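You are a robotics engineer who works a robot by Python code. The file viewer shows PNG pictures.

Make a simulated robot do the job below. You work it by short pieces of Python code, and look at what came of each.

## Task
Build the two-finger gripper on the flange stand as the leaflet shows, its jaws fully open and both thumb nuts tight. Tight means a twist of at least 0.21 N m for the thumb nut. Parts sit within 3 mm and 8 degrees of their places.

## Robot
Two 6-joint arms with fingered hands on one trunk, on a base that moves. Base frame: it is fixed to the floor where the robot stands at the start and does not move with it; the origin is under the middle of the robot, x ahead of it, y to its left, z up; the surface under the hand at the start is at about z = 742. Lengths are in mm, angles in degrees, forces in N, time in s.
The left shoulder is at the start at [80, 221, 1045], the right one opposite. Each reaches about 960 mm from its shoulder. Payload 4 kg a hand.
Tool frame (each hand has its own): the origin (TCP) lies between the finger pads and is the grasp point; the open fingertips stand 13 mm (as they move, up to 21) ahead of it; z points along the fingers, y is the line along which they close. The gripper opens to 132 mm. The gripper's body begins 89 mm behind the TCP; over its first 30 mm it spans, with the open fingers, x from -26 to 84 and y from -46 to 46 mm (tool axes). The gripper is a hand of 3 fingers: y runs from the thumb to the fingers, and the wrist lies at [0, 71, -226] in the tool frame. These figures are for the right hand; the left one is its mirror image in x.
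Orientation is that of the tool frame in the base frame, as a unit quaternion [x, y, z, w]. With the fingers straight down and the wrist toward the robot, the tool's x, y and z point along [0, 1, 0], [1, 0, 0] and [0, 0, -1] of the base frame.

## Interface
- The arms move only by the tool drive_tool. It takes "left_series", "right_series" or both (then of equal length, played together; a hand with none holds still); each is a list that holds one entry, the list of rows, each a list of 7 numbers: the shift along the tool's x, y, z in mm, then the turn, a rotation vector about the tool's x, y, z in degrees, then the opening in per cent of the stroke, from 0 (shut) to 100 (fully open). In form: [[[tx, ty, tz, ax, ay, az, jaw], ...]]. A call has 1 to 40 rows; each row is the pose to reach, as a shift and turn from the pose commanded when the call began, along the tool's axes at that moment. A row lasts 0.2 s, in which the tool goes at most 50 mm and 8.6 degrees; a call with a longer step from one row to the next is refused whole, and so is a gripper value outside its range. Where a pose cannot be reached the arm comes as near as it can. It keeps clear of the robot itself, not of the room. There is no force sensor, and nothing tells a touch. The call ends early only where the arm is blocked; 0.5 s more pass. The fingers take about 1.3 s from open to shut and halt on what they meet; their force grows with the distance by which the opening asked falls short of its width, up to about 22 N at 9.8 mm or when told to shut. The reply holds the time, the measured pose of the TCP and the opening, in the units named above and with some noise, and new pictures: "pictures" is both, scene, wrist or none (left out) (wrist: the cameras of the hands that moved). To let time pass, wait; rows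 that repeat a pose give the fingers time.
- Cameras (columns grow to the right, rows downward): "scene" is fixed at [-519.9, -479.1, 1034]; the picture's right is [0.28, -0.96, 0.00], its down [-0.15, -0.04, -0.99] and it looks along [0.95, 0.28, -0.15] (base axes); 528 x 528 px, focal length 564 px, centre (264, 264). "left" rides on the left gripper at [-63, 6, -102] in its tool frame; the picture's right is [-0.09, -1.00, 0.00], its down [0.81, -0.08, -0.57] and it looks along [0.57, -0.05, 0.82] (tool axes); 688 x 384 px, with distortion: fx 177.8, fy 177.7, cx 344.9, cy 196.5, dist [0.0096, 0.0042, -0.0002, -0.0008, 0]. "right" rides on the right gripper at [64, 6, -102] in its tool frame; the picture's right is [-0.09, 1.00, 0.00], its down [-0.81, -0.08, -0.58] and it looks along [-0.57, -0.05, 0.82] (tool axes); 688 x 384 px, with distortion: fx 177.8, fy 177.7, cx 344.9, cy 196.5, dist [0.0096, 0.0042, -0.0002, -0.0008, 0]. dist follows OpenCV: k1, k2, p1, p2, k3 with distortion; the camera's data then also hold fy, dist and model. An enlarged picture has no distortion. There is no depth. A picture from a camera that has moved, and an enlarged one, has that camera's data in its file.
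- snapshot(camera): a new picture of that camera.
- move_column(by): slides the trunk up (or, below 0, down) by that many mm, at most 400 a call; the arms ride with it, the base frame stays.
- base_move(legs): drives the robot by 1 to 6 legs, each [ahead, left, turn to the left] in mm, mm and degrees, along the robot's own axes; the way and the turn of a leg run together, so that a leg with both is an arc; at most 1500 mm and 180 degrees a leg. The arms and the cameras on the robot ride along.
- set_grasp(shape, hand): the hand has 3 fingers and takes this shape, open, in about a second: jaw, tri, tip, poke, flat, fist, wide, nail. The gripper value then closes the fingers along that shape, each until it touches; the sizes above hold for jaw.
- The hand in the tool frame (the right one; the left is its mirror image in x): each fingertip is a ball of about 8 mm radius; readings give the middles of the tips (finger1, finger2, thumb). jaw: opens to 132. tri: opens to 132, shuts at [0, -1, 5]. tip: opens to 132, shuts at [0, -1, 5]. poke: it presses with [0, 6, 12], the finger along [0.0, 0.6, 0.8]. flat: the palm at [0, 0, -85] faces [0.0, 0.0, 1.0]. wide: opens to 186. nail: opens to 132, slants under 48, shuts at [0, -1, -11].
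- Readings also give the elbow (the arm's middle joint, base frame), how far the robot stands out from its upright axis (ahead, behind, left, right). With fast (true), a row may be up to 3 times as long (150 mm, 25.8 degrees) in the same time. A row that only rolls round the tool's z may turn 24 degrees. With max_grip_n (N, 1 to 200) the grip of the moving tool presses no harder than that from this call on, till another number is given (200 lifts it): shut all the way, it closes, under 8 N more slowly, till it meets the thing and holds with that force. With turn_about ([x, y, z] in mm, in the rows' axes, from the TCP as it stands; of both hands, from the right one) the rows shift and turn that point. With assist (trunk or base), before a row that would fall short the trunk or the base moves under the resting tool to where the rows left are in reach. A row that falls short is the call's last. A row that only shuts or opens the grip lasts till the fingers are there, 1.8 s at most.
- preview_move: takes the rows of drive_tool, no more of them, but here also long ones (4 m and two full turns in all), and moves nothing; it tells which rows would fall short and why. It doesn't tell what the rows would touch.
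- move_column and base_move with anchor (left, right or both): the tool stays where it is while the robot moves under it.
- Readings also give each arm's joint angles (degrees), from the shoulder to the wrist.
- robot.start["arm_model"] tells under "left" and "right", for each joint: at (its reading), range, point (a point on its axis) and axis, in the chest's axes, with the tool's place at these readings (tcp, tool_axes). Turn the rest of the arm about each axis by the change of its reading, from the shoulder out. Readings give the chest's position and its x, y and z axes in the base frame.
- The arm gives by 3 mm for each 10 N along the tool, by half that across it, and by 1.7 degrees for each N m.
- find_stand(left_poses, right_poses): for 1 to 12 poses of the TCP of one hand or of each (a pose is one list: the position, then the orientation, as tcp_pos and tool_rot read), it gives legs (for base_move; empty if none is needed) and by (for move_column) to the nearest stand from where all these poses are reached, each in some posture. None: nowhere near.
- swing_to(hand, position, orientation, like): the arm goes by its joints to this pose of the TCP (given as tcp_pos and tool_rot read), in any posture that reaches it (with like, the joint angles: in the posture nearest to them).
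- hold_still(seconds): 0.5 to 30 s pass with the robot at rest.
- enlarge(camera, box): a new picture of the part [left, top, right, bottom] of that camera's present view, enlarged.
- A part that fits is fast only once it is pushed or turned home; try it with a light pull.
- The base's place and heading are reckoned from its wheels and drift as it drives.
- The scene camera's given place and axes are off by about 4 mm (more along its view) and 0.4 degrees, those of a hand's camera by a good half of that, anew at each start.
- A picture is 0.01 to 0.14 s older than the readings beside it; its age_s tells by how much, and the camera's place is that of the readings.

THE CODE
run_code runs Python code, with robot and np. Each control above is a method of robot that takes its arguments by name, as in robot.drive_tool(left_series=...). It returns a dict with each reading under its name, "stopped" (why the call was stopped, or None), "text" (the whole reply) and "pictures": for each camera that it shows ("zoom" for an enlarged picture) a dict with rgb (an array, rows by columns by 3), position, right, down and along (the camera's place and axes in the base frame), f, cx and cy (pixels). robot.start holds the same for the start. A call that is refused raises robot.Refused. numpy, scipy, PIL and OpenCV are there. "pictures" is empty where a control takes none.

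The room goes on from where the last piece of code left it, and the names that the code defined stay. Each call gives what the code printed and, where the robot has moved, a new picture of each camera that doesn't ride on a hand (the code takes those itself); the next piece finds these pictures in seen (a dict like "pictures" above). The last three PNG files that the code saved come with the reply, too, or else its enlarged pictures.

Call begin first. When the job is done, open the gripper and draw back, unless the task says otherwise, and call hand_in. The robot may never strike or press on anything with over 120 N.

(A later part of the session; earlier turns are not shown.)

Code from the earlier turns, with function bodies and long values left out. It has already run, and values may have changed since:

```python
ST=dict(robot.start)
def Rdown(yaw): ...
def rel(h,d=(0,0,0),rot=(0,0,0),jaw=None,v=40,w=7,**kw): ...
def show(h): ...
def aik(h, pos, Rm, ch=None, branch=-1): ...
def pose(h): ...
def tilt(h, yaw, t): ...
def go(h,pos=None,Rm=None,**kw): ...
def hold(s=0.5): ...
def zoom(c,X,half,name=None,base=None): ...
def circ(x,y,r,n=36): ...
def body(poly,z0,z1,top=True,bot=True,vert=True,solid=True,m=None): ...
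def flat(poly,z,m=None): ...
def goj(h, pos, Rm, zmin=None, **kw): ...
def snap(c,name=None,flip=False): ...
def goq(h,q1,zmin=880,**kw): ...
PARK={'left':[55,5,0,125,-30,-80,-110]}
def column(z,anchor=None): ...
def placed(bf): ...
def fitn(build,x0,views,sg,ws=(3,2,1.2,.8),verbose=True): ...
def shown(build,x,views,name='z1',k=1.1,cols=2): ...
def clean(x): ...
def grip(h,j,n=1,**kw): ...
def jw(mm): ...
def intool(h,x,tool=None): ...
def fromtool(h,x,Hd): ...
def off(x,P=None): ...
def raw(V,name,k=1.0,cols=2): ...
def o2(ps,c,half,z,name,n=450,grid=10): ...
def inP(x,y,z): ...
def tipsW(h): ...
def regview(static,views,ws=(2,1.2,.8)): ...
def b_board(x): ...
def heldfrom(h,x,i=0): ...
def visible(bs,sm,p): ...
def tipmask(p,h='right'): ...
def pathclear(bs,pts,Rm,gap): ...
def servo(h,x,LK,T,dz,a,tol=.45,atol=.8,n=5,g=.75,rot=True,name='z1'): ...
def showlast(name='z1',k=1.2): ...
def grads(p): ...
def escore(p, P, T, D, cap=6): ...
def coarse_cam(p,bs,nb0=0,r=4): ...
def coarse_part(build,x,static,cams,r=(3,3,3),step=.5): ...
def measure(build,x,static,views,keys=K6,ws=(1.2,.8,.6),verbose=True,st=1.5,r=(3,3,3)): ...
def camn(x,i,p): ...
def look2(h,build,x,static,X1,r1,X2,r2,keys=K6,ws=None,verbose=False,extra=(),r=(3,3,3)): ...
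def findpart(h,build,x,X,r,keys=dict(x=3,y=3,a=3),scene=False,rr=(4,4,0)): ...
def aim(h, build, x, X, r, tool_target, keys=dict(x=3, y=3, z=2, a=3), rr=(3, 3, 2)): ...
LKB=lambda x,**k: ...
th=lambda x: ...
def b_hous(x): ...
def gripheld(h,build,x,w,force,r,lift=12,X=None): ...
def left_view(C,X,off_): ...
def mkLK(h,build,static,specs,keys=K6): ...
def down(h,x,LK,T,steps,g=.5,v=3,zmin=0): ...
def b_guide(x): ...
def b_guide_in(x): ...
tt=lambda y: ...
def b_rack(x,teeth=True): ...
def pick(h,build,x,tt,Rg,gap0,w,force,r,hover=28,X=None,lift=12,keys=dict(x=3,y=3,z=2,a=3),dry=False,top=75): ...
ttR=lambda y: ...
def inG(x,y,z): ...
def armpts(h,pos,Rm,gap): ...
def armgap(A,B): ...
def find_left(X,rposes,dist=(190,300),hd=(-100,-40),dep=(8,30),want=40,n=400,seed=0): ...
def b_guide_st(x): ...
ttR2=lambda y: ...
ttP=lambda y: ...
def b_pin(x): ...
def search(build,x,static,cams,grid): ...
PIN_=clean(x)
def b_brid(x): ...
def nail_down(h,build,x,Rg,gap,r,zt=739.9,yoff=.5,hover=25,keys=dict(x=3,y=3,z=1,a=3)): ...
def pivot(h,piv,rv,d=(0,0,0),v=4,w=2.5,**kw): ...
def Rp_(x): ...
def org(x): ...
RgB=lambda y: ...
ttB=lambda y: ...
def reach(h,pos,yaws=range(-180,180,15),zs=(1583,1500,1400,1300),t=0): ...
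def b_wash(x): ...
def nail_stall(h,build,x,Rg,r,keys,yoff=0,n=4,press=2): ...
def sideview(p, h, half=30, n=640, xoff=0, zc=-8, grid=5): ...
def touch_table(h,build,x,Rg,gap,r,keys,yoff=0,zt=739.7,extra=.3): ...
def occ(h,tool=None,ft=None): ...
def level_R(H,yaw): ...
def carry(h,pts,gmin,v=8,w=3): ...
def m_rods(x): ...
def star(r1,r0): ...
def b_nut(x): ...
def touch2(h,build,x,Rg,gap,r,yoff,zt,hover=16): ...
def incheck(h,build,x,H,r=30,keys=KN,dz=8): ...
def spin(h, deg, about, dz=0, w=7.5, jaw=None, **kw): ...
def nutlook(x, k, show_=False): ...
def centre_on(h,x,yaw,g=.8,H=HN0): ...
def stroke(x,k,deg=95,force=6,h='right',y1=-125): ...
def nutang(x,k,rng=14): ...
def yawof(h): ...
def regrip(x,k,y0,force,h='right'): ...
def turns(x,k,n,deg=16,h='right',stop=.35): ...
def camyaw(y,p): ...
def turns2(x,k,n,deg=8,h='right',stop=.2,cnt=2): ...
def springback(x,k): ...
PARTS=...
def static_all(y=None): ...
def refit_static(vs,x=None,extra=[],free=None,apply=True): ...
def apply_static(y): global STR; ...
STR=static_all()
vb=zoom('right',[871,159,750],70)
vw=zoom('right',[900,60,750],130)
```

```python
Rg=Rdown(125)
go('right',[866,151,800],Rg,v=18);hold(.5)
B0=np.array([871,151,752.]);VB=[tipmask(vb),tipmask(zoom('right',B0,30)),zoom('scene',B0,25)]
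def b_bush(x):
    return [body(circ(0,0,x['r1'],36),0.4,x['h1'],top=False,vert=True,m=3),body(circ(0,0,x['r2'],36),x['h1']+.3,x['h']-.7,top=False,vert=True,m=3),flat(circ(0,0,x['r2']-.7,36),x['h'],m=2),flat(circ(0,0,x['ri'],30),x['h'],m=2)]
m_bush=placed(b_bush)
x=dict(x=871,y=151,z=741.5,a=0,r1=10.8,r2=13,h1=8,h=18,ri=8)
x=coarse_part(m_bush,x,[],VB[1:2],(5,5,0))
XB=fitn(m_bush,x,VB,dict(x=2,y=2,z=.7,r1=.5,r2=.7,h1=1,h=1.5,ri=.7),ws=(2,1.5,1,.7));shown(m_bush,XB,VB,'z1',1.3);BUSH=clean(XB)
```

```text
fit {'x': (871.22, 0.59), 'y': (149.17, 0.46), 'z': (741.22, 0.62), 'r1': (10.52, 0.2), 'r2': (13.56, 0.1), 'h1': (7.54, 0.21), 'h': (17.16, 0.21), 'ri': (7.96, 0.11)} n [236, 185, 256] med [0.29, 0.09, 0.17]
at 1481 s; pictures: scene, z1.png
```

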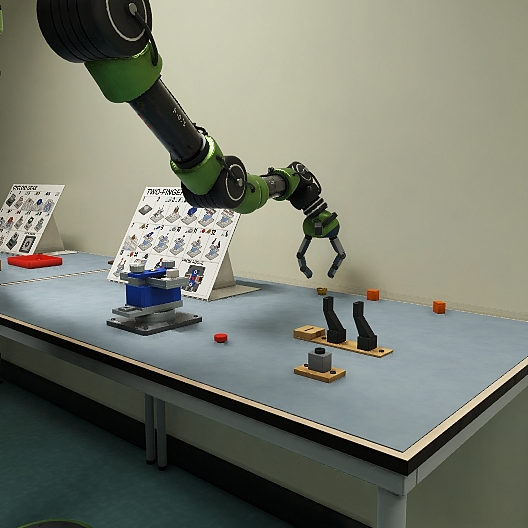

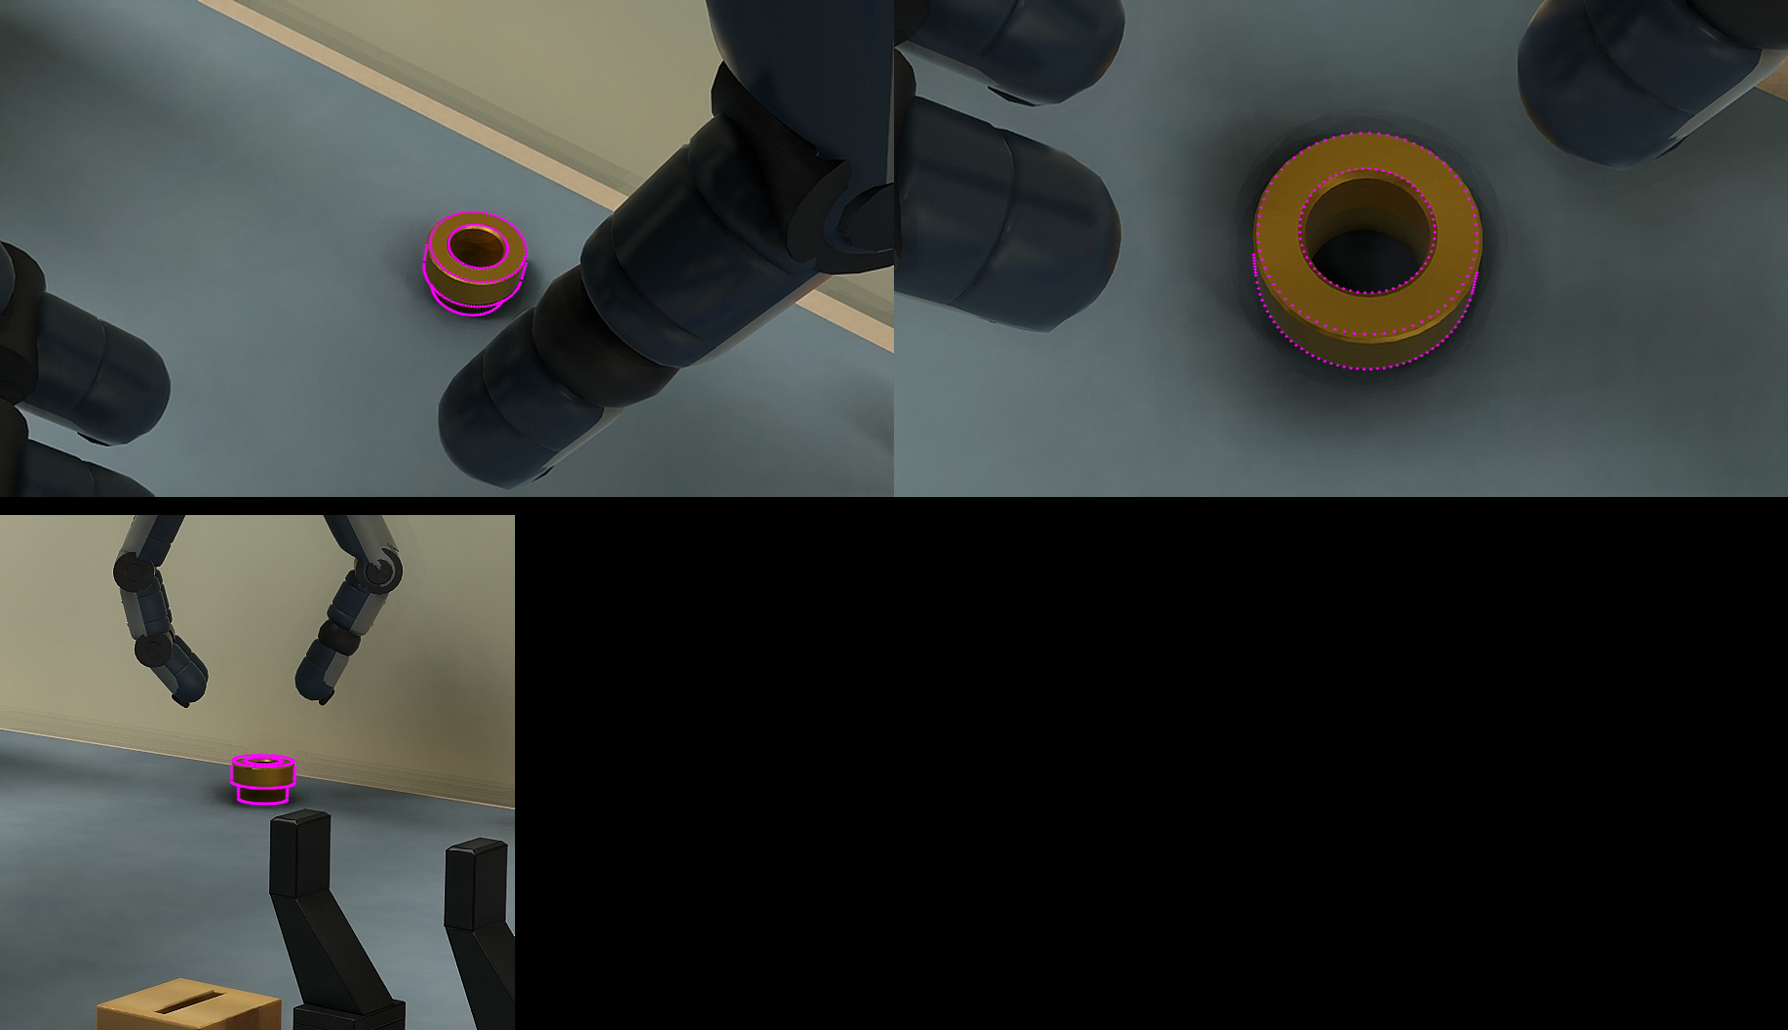

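```python
ttU=lambda y: org(y)+[0,0,18.6]+Rg[:,1]*-1.6
KU=dict(x=3,y=3,z=2)
X=org(BUSH)+[0,0,12]
go('right',ttU(BUSH)+[-1,0,22],Rg,v=10,jaw=jw(37))
y,d=aim('right',m_bush,BUSH,X,30,ttU,KU,(4,4,2));print(d);rel('right',d+[0,0,6],v=6)
y,d=aim('right',m_bush,y,X,30,ttU,KU);print(d);rel('right',d*[.7,.7,1],v=3)
for i in range(3):
    y,d=aim('right',m_bush,y,X,30,ttU,KU);print(d,pose('right')[0])
    if np.linalg.norm(d)<1.2: break
    rel('right',d*.6,v=3)
raw([zoom('right',X,30),zoom('scene',X+[0,0,10],25)],'z1',1.3)
```

```text
fit {'x': (872.19, 0.3), 'y': (147.6, 0.19), 'z': (742.22, 0.7)} n [196] med [0.08]
[  1.77  -2.35 -21.98]
fit {'x': (872.01, 0.28), 'y': (148.84, 0.19), 'z': (741.23, 0.61)} n [209] med [0.12]
[-1.56  1.75 -4.87]
fit {'x': (871.58, 0.3), 'y': (149.61, 0.19), 'z': (740.45, 0.59)} n [214] med [0.11]
[1.64 0.53 0.65] [870.86 147.77 758.4 ]
fit {'x': (871.69, 0.29), 'y': (149.26, 0.19), 'z': (740.86, 0.58)} n [216] med [0.1]
[ 0.95 -0.95  0.56] [871.66 148.9  758.9 ]
fit {'x': (871.67, 0.29), 'y': (149.02, 0.19), 'z': (740.49, 0.59)} n [213] med [0.11]
[ 0.63  1.41 -2.11] [871.96 146.29 761.2 ]
at 1486 s; pictures: scene, z1.png
```

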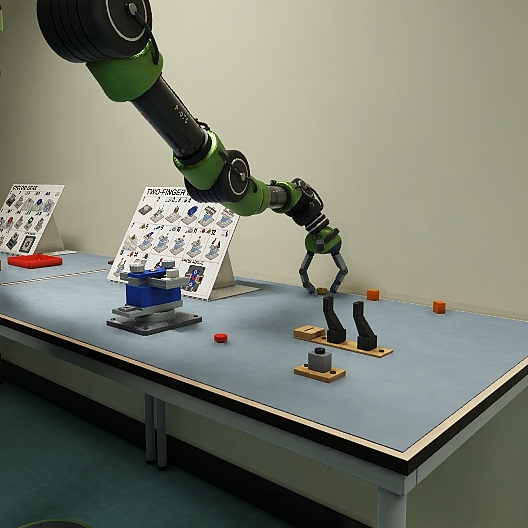

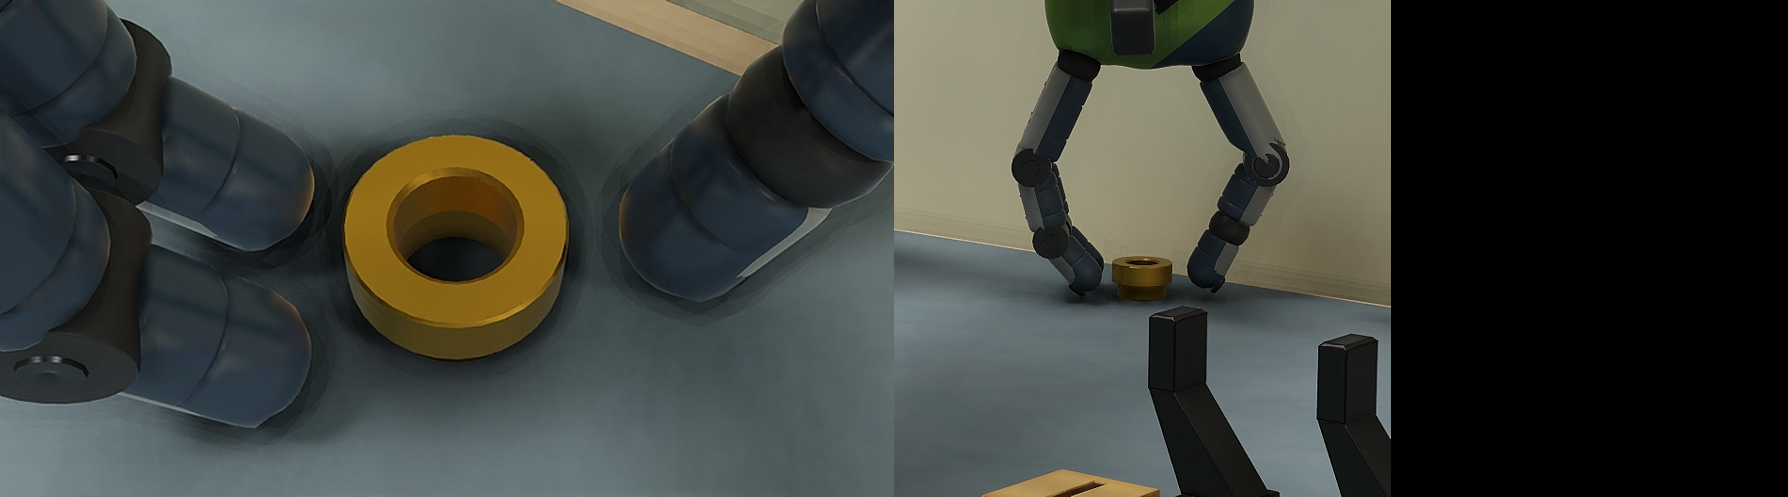

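```python
grip('right',0,2,max_grip_n=8);print(ST['right_finger_gap'],ST['right_fingertips'])
rel('right',[-2,0,14],v=5);hold(.5)
KB6=dict(x=2,y=2,z=2,b=4,c=4)
vs=[tipmask(zoom('right',X+[0,0,14],30)),tipmask(zoom('scene',X+[0,0,20],25))]
y=coarse_part(m_bush,dict(y,x=y['x']-2,z=755,b=0,c=0),[],vs[:1],(3,3,3));y=fitn(m_bush,y,vs,KB6,ws=(1.5,1,.7,.5));shown(m_bush,y,vs,'z1',1.3);xu=clean(y);Hu=intool('right',xu);print(Hu[0],Hu[1][:,2])
```

```text
18.1 [[11.8, 17.6, 4.7], [-12.3, 18.1, 5.5], [-0.1, -19.5, 4.0]]
fit {'x': (871.35, 0.7), 'y': (151.38, 0.63), 'z': (754.8, 0.86), 'b': (-0.3, 0.79), 'c': (-0.62, 0.82)} n [168, 191] med [0.14, 0.15]
[-3.39  3.26 19.39] [-0.    0.01 -1.  ]
at 1489 s; pictures: scene, z1.png
```

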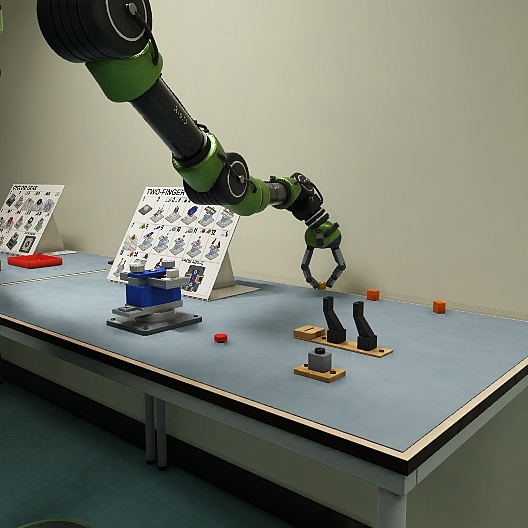

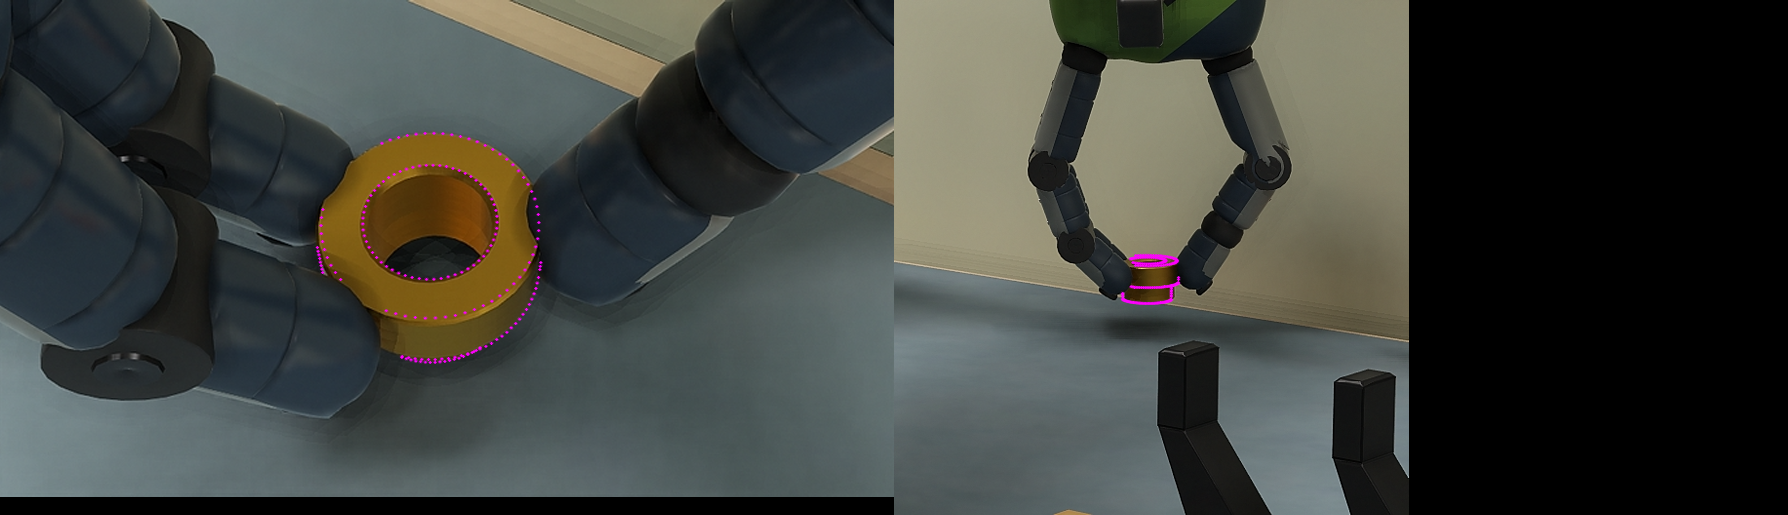

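```python
carry('right',[([790,125,790],Rdown(130))],15,v=14)
column(1380);carry('right',[([680,85,820],Rdown(130))],15,v=14)
column(1460);carry('right',[([630,70,830],Rdown(130))],15,v=14)
xu,Hu=incheck('right',m_bush,xu,Hu,keys=KB6,dz=12);showlast()
```

```text
at [790 125 790] gap 19.6
at [680  85 820] gap 19.9
at [630  70 830] gap 19.6
in hand [-1.05  2.14 20.15] [ 0. -0. -1.] [[12.2, 16.3, 5.2], [-11.5, 16.8, 5.6], [-0.7, -18.2, 4.2]]
at 1500 s; pictures: scene, z1.png
```

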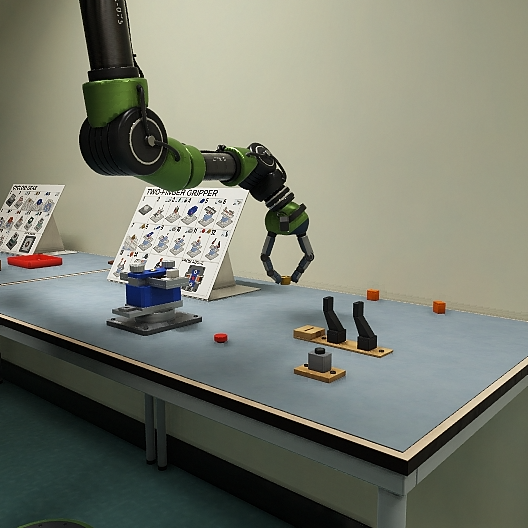

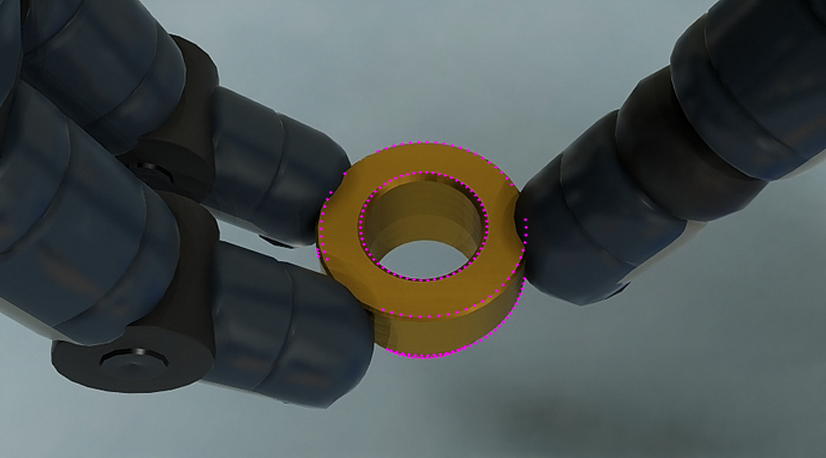

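```python
goj('right',[630,70,830],Rdown(-85),zmin=800,w=5);print(ST['right_finger_gap']);show('right')
assert ST['right_finger_gap']>15
carry('right',[([560,130,800],Rdown(-85))],15,v=14)
column(1583)
xu,Hu=incheck('right',m_bush,xu,Hu,keys=KB6,dz=12)
BR=PARTS['br'][1];print(org(BR),org(PIN_))
TU=np.array([BR['x'],BR['y'],BR['z']+BR['h']-BUSH['h1']]);print(TU)
Ru=level_R(Hu,-85)
carry('right',[(TU+[0,0,68],Ru),(TU+[0,0,40],Ru)],15,v=12)
left_view([305,450,935],inG(0,0,30),-8)
LK=mkLK('right',m_bush,STR,[('right',TU+[0,0,20],40),('scene',TU+[0,0,15],40),('left',TU+[0,0,15],38)],keys=KB6)
x,f,vs=LK(fromtool('right',xu,Hu),verbose=True);print(off(x,TU));showlast(k=1.35)
```

```text
goj box [630.  59. 825.] [724. 126. 848.] tilt 46
20.2
right [630.06  68.82 829.3 ] yaw -85.0 z [0.001, -0.002, -1.0] gap 20.2 q [ 10.7   9.9   0.   79.3  39.  -98.9  77.5] t 1510.7
at [560 130 800] gap 20.2
in hand [-2.56  0.57 17.54] [ 0.03 -0.01 -1.  ] [[12.2, 16.3, 5.2], [-11.5, 16.8, 5.6], [-0.7, -18.2, 4.2]]
[417.39 243.11 840.75] [418.16 243.21 830.13]
[417.39 243.11 840.97]
at [417. 243. 909.] gap 19.4
at [417. 243. 881.] gap 19.4
left [360.56 363.55 878.3 ] yaw -151.5 z [0.219, -0.415, -0.883] gap 131.9 q [-60.9 -35.7   0.  101.4 -53.7 -51.7 -51. ] t 1529.2
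fit {'x': (415.53, 0.19), 'y': (242.05, 0.22), 'z': (861.81, 0.11), 'b': (0.25, 0.65), 'c': (-1.14, 0.81)} n [666, 1418, 1209] med [0.12, 0.17, 0.15]
  cam shifts [array([ 0.44, -0.52, -1.2 ]), array([ 0.56, -0.32, -0.09]), array([-1.55, -1.49, -0.15])]
(array([-1.85, -1.06, 20.84]), array([150.11,   0.25,  -1.14]))
at 1529 s; pictures: scene, z1.png
```

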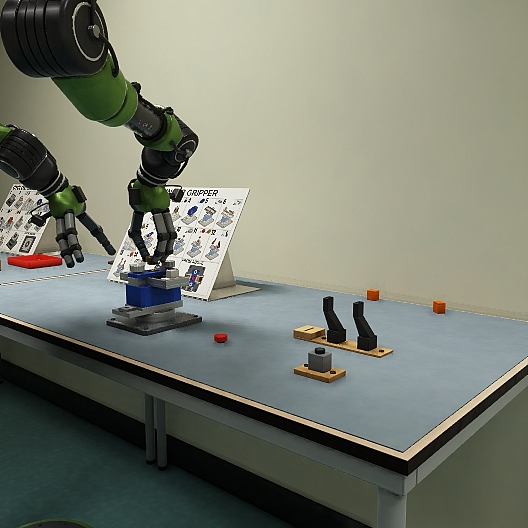

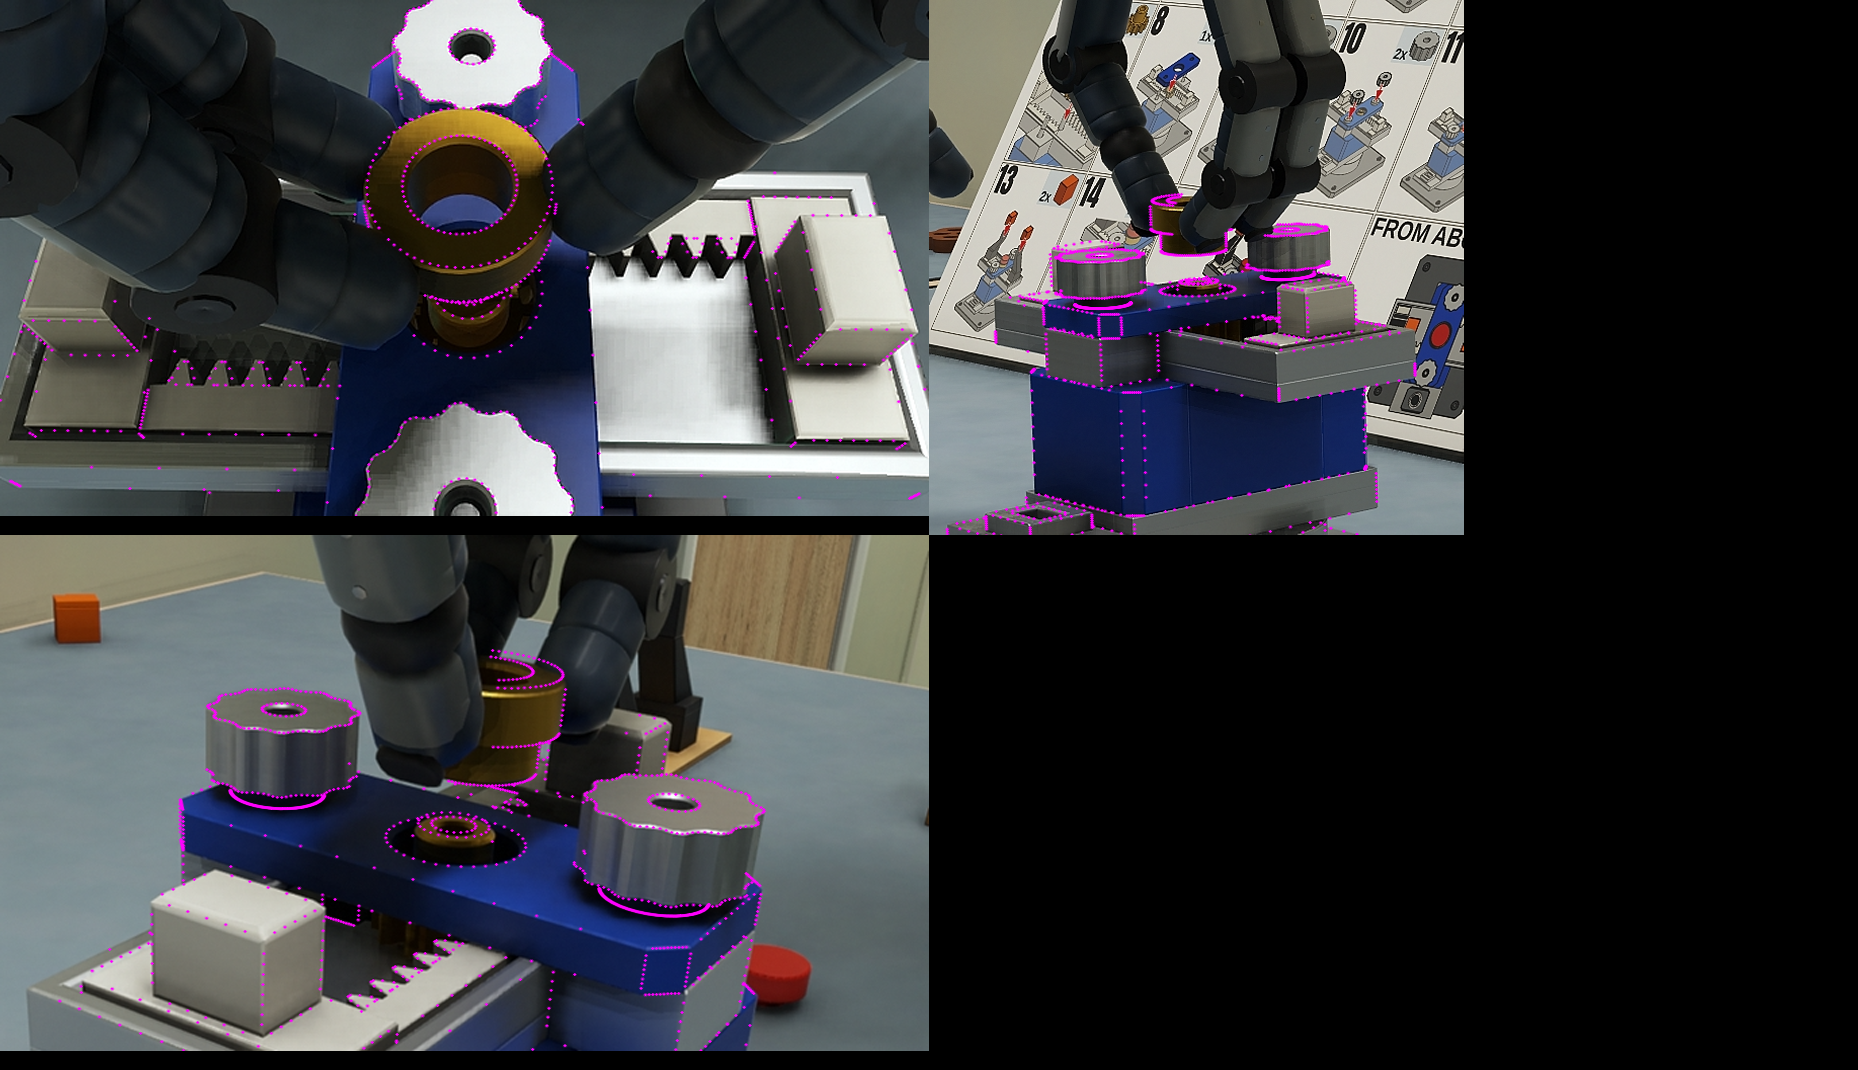

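```python
TU[0]=417.6
x=servo('right',clean(x),LK,TU,13,x['a'],tol=.4,atol=1.4,rot=True,g=.6)
x=down('right',x,LK,TU,[2.5,2.5,2.5,2],zmin=0);showlast(k=1.35);print(ST['right_fingertips'])
```

```text
servo [-0.83  0.06 12.65] [150.11  -0.18  -0.85]
servo [ 0.65  1.29 12.74] [150.11  -0.11  -1.08]
servo [ 0.36 -0.53 12.63] [150.11  -0.15  -0.31]
servo [-0.26  1.17 13.41] [150.11  -0.14   0.52]
servo [ 0.    0.47 13.3 ] [150.11   0.15   0.86]
down 2.5 [ 0.29 -0.7  12.04] [150.11   0.27   0.79] tcp [418.39 245.59 872.2 ] gap 19.1
down 2.5 [-0.04 -1.23  9.66] [150.11   0.41   1.15] tcp [418.72 243.65 868.8 ] gap 19.1
down 2.5 [-0.46 -1.82  6.18] [150.11   1.8    1.87] tcp [418.13 243.5  866.8 ] gap 19.1
down 2 [-1.61 -0.1   5.57] [150.11   2.91   1.22] tcp [418.68 244.95 864.6 ] gap 17.1
[[11.6, 14.1, 3.7], [-11.1, 15.7, 5.1], [0.0, -14.4, 2.1]]
at 1536 s; pictures: scene, z1.png
```

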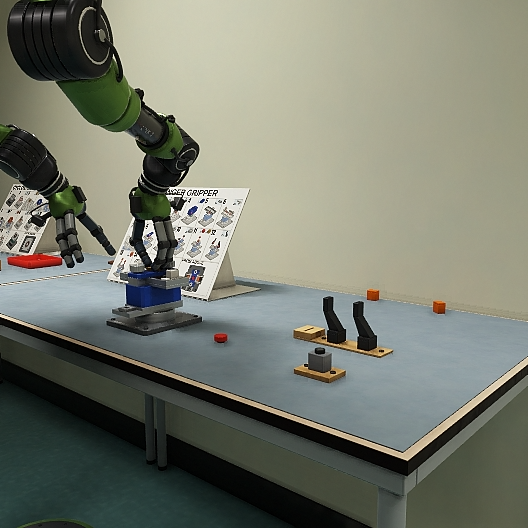

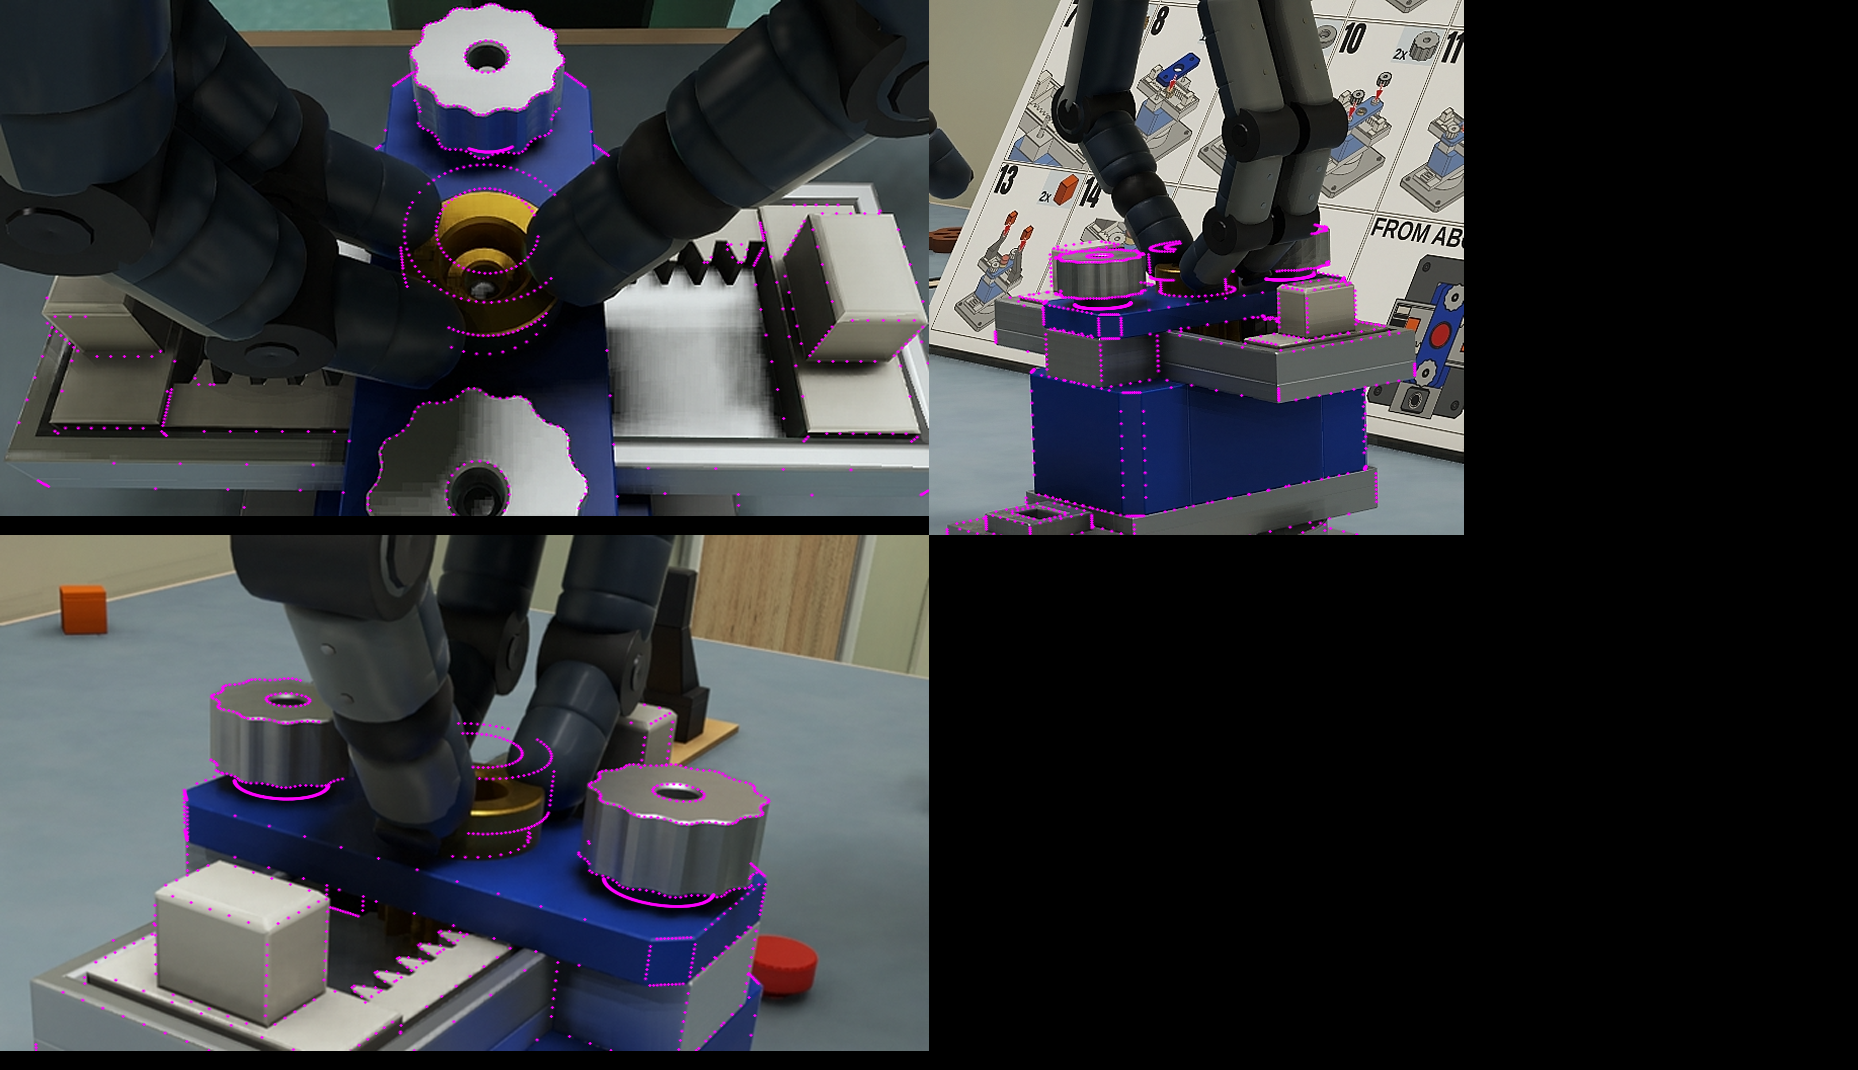

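```python
grip('right',jw(36),3);rel('right',[0,0,25],v=8)
x,f,vs=LK(dict(x,x=TU[0],y=TU[1],z=TU[2],b=0,c=0));print(off(x,TU));showlast(k=1.35)
```

```text
(array([-0.37, -0.06, -1.04]), array([150.11,   0.12,  -0.13]))
at 1538 s; pictures: scene, z1.png
```

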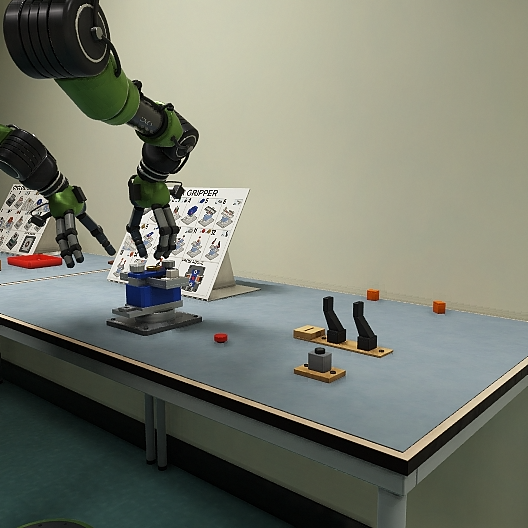

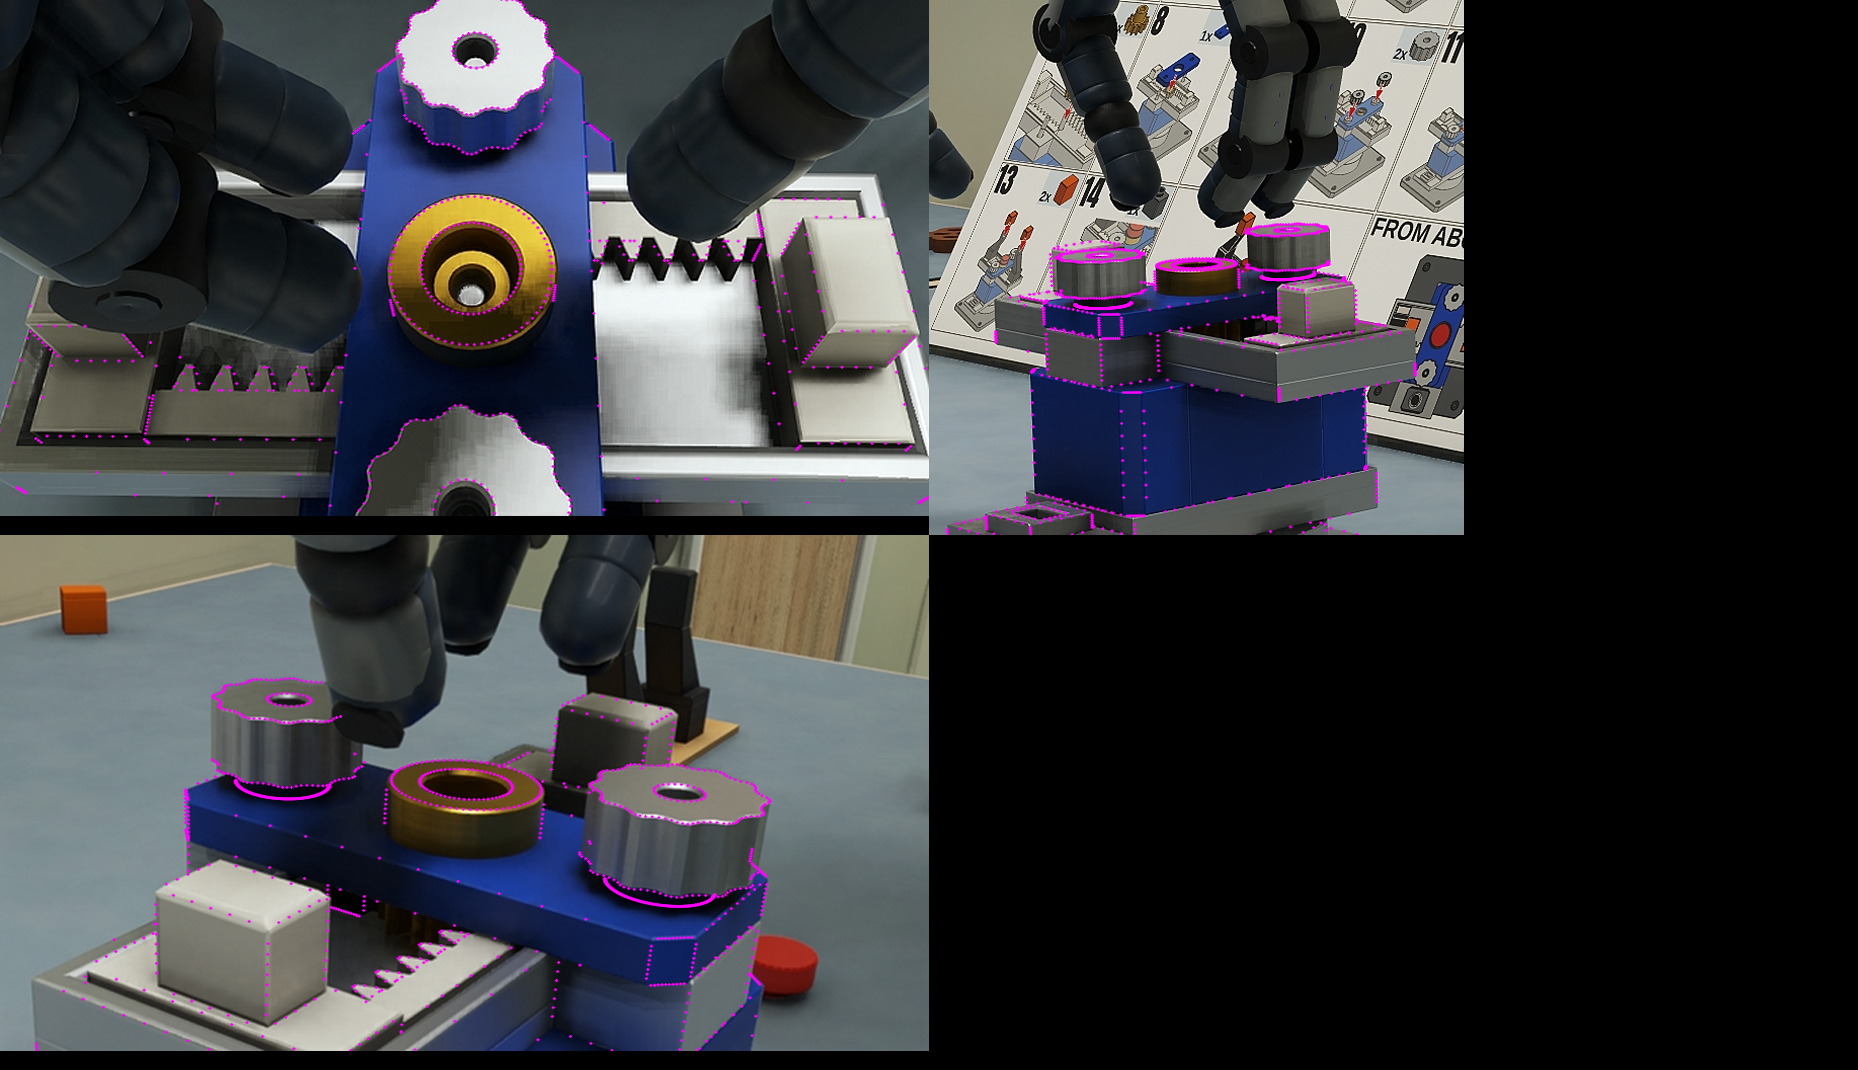

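```python
PARTS['bu']=[m_bush,clean(dict(x,b=0,c=0))];STR=static_all()
rel('right',[0,0,25],v=15)
Rg=Rdown(-75)
go('right',[425,90,915],Rg,v=25);go('right',[410,52,810],Rg,v=20);hold(.5)
C0_=np.array([407,51,752.]);VC=[tipmask(zoom('right',C0_,30)),zoom('scene',C0_,25),tipmask(zoom('left',C0_,25))]
raw(VC,'z1',.95,3);o2(VC[:1],C0_[:2],25,758,'z2',n=500,grid=5)
```

```text
at 1544 s; pictures: scene, z1.png, z2.png
```

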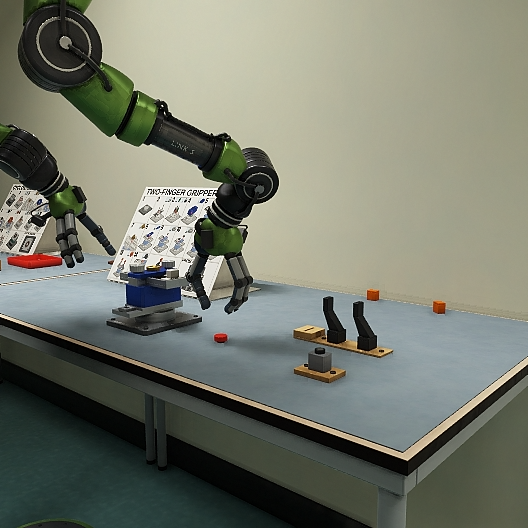

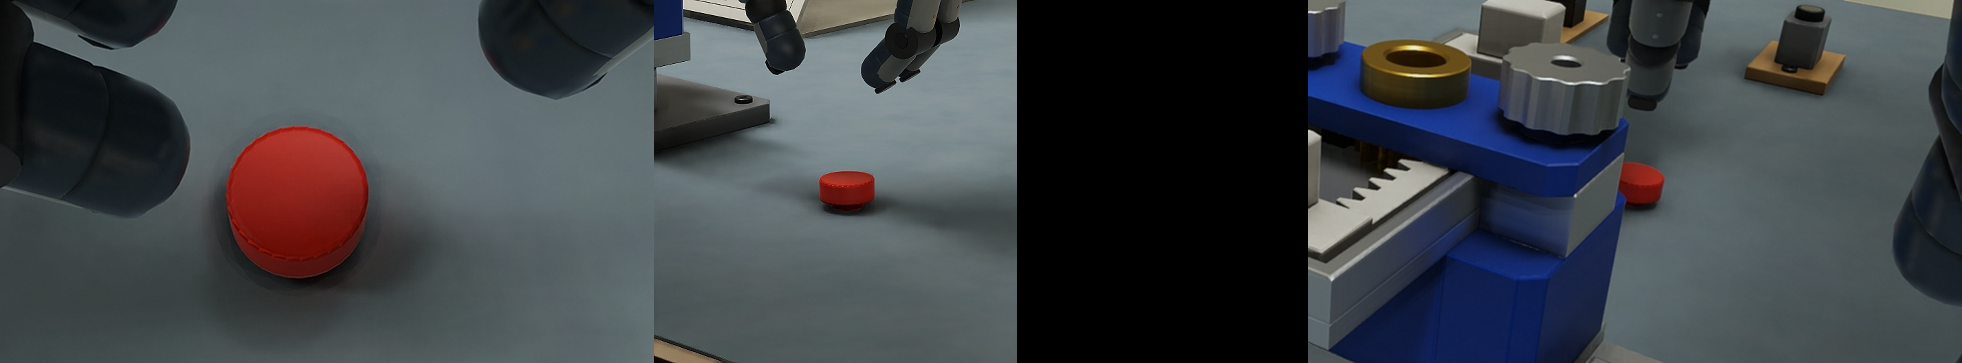

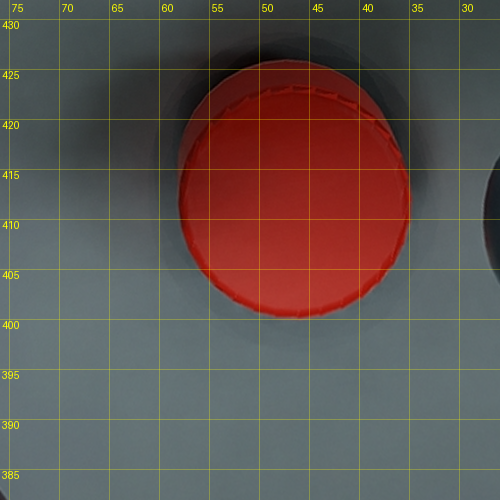

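```python
def b_cap(x):
    return [body(circ(0,0,x['r1'],30),0.4,x['h1'],top=False,vert=True,m=2),body(circ(0,0,x['r2'],36),x['h1']+.2,x['h']-.8,top=True,vert=True,m=3)]
m_cap=placed(b_cap)
x=dict(x=411,y=46.5,z=741.5,a=0,r1=7,r2=11.8,h1=5,h=15)
x=coarse_part(m_cap,x,[],VC[:1],(3,3,0))
XC=fitn(m_cap,x,VC[:2],dict(x=2,y=2,z=.7,r1=.5,r2=.7,h1=1.5,h=2),ws=(2,1.5,1,.7));shown(m_cap,XC,VC[:2],'z1',1.3);CAP=clean(XC)
```

```text
fit {'x': (410.06, 0.67), 'y': (46.08, 0.58), 'z': (741.7, 0.66), 'r1': (6.78, 0.5), 'r2': (11.99, 0.09), 'h1': (2.82, 0.82), 'h': (12.12, 0.83)} n [172, 196] med [0.04, 0.14]
at 1544 s; pictures: z1.png
```

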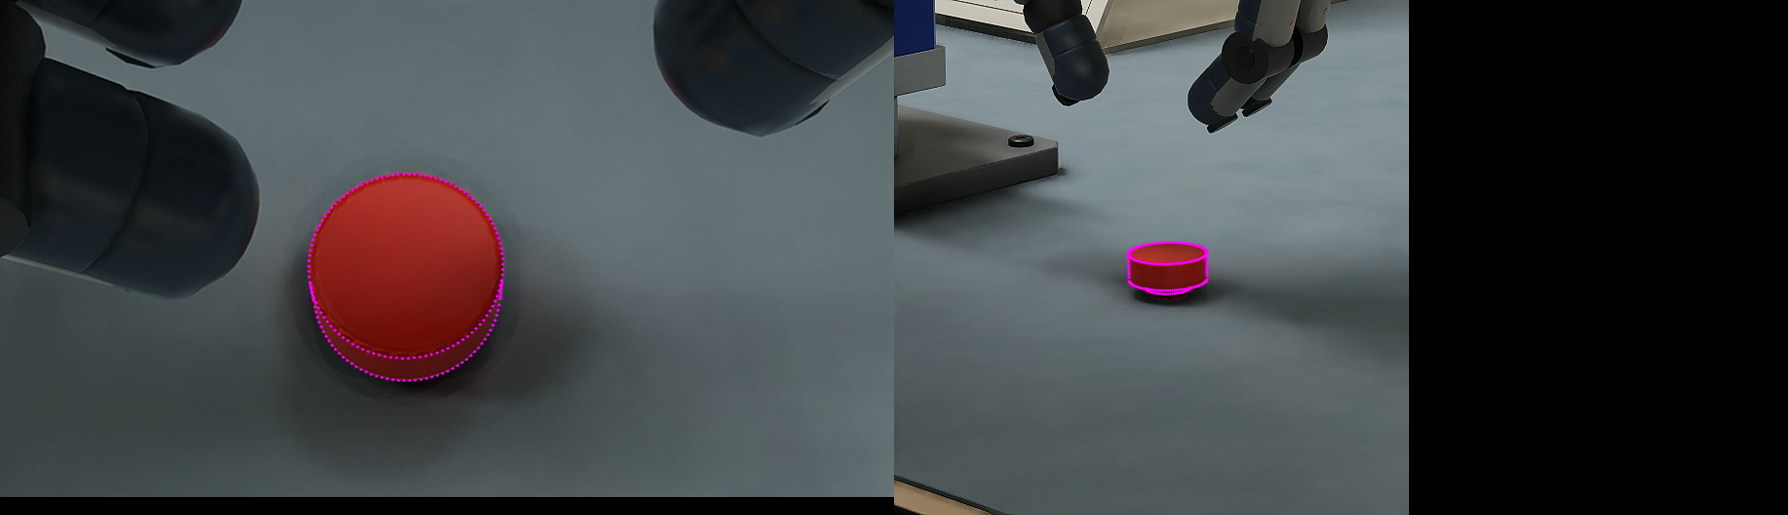

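```python
x=dict(x=410.8,y=46.2,z=741.5,a=0,r1=7.3,r2=12,h1=5.3,h=14.6)
x=coarse_part(m_cap,x,[],VC[:1],(2,2,0))
XC=fitn(m_cap,x,VC[:2],dict(x=2,y=2,z=.3,r1=.4,r2=.3,h1=.3,h=.4),ws=(1.2,1,.7,.5));shown(m_cap,XC,VC[:2],'z2',1.3);CAP=clean(XC)
KC=dict(x=3,y=3,z=2)
ttC=lambda y: org(y)+[0,0,15.8]+Rg[:,1]*-1.8
X=org(CAP)+[0,0,10]
go('right',ttC(CAP)+[0,0,20],Rg,v=10,jaw=jw(34))
y,d=aim('right',m_cap,CAP,X,30,ttC,KC,(4,4,2));print(d);rel('right',d+[0,0,6],v=6)
y,d=aim('right',m_cap,y,X,30,ttC,KC);print(d);rel('right',d*[.7,.7,.8],v=3)
for i in range(3):
    y,d=aim('right',m_cap,y,X,30,ttC,KC);print(d,pose('right')[0])
    if np.linalg.norm(d)<1.2: break
    rel('right',d*.6,v=3)
raw([zoom('right',X,30),zoom('scene',X+[0,0,10],25)],'z1',1.3)
```

```text
fit {'x': (410.74, 0.62), 'y': (46.25, 0.58), 'z': (741.47, 0.3), 'r1': (7.2, 0.25), 'r2': (11.85, 0.08), 'h1': (5.22, 0.24), 'h': (14.55, 0.27)} n [172, 212] med [0.03, 0.14]
fit {'x': (409.32, 0.3), 'y': (45.78, 0.1), 'z': (741.52, 0.65)} n [172] med [0.04]
[ -1.53   0.01 -19.28]
fit {'x': (408.91, 0.3), 'y': (47.57, 0.1), 'z': (741.77, 0.6)} n [172] med [0.04]
[ 1.63  2.86 -7.03]
fit {'x': (409.08, 0.3), 'y': (46.87, 0.11), 'z': (742.27, 0.56)} n [172] med [0.03]
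[ 0.18 -0.31  0.97] [408.44  48.93 757.1 ]
at 1547 s; pictures: scene, z2.png, z1.png
```

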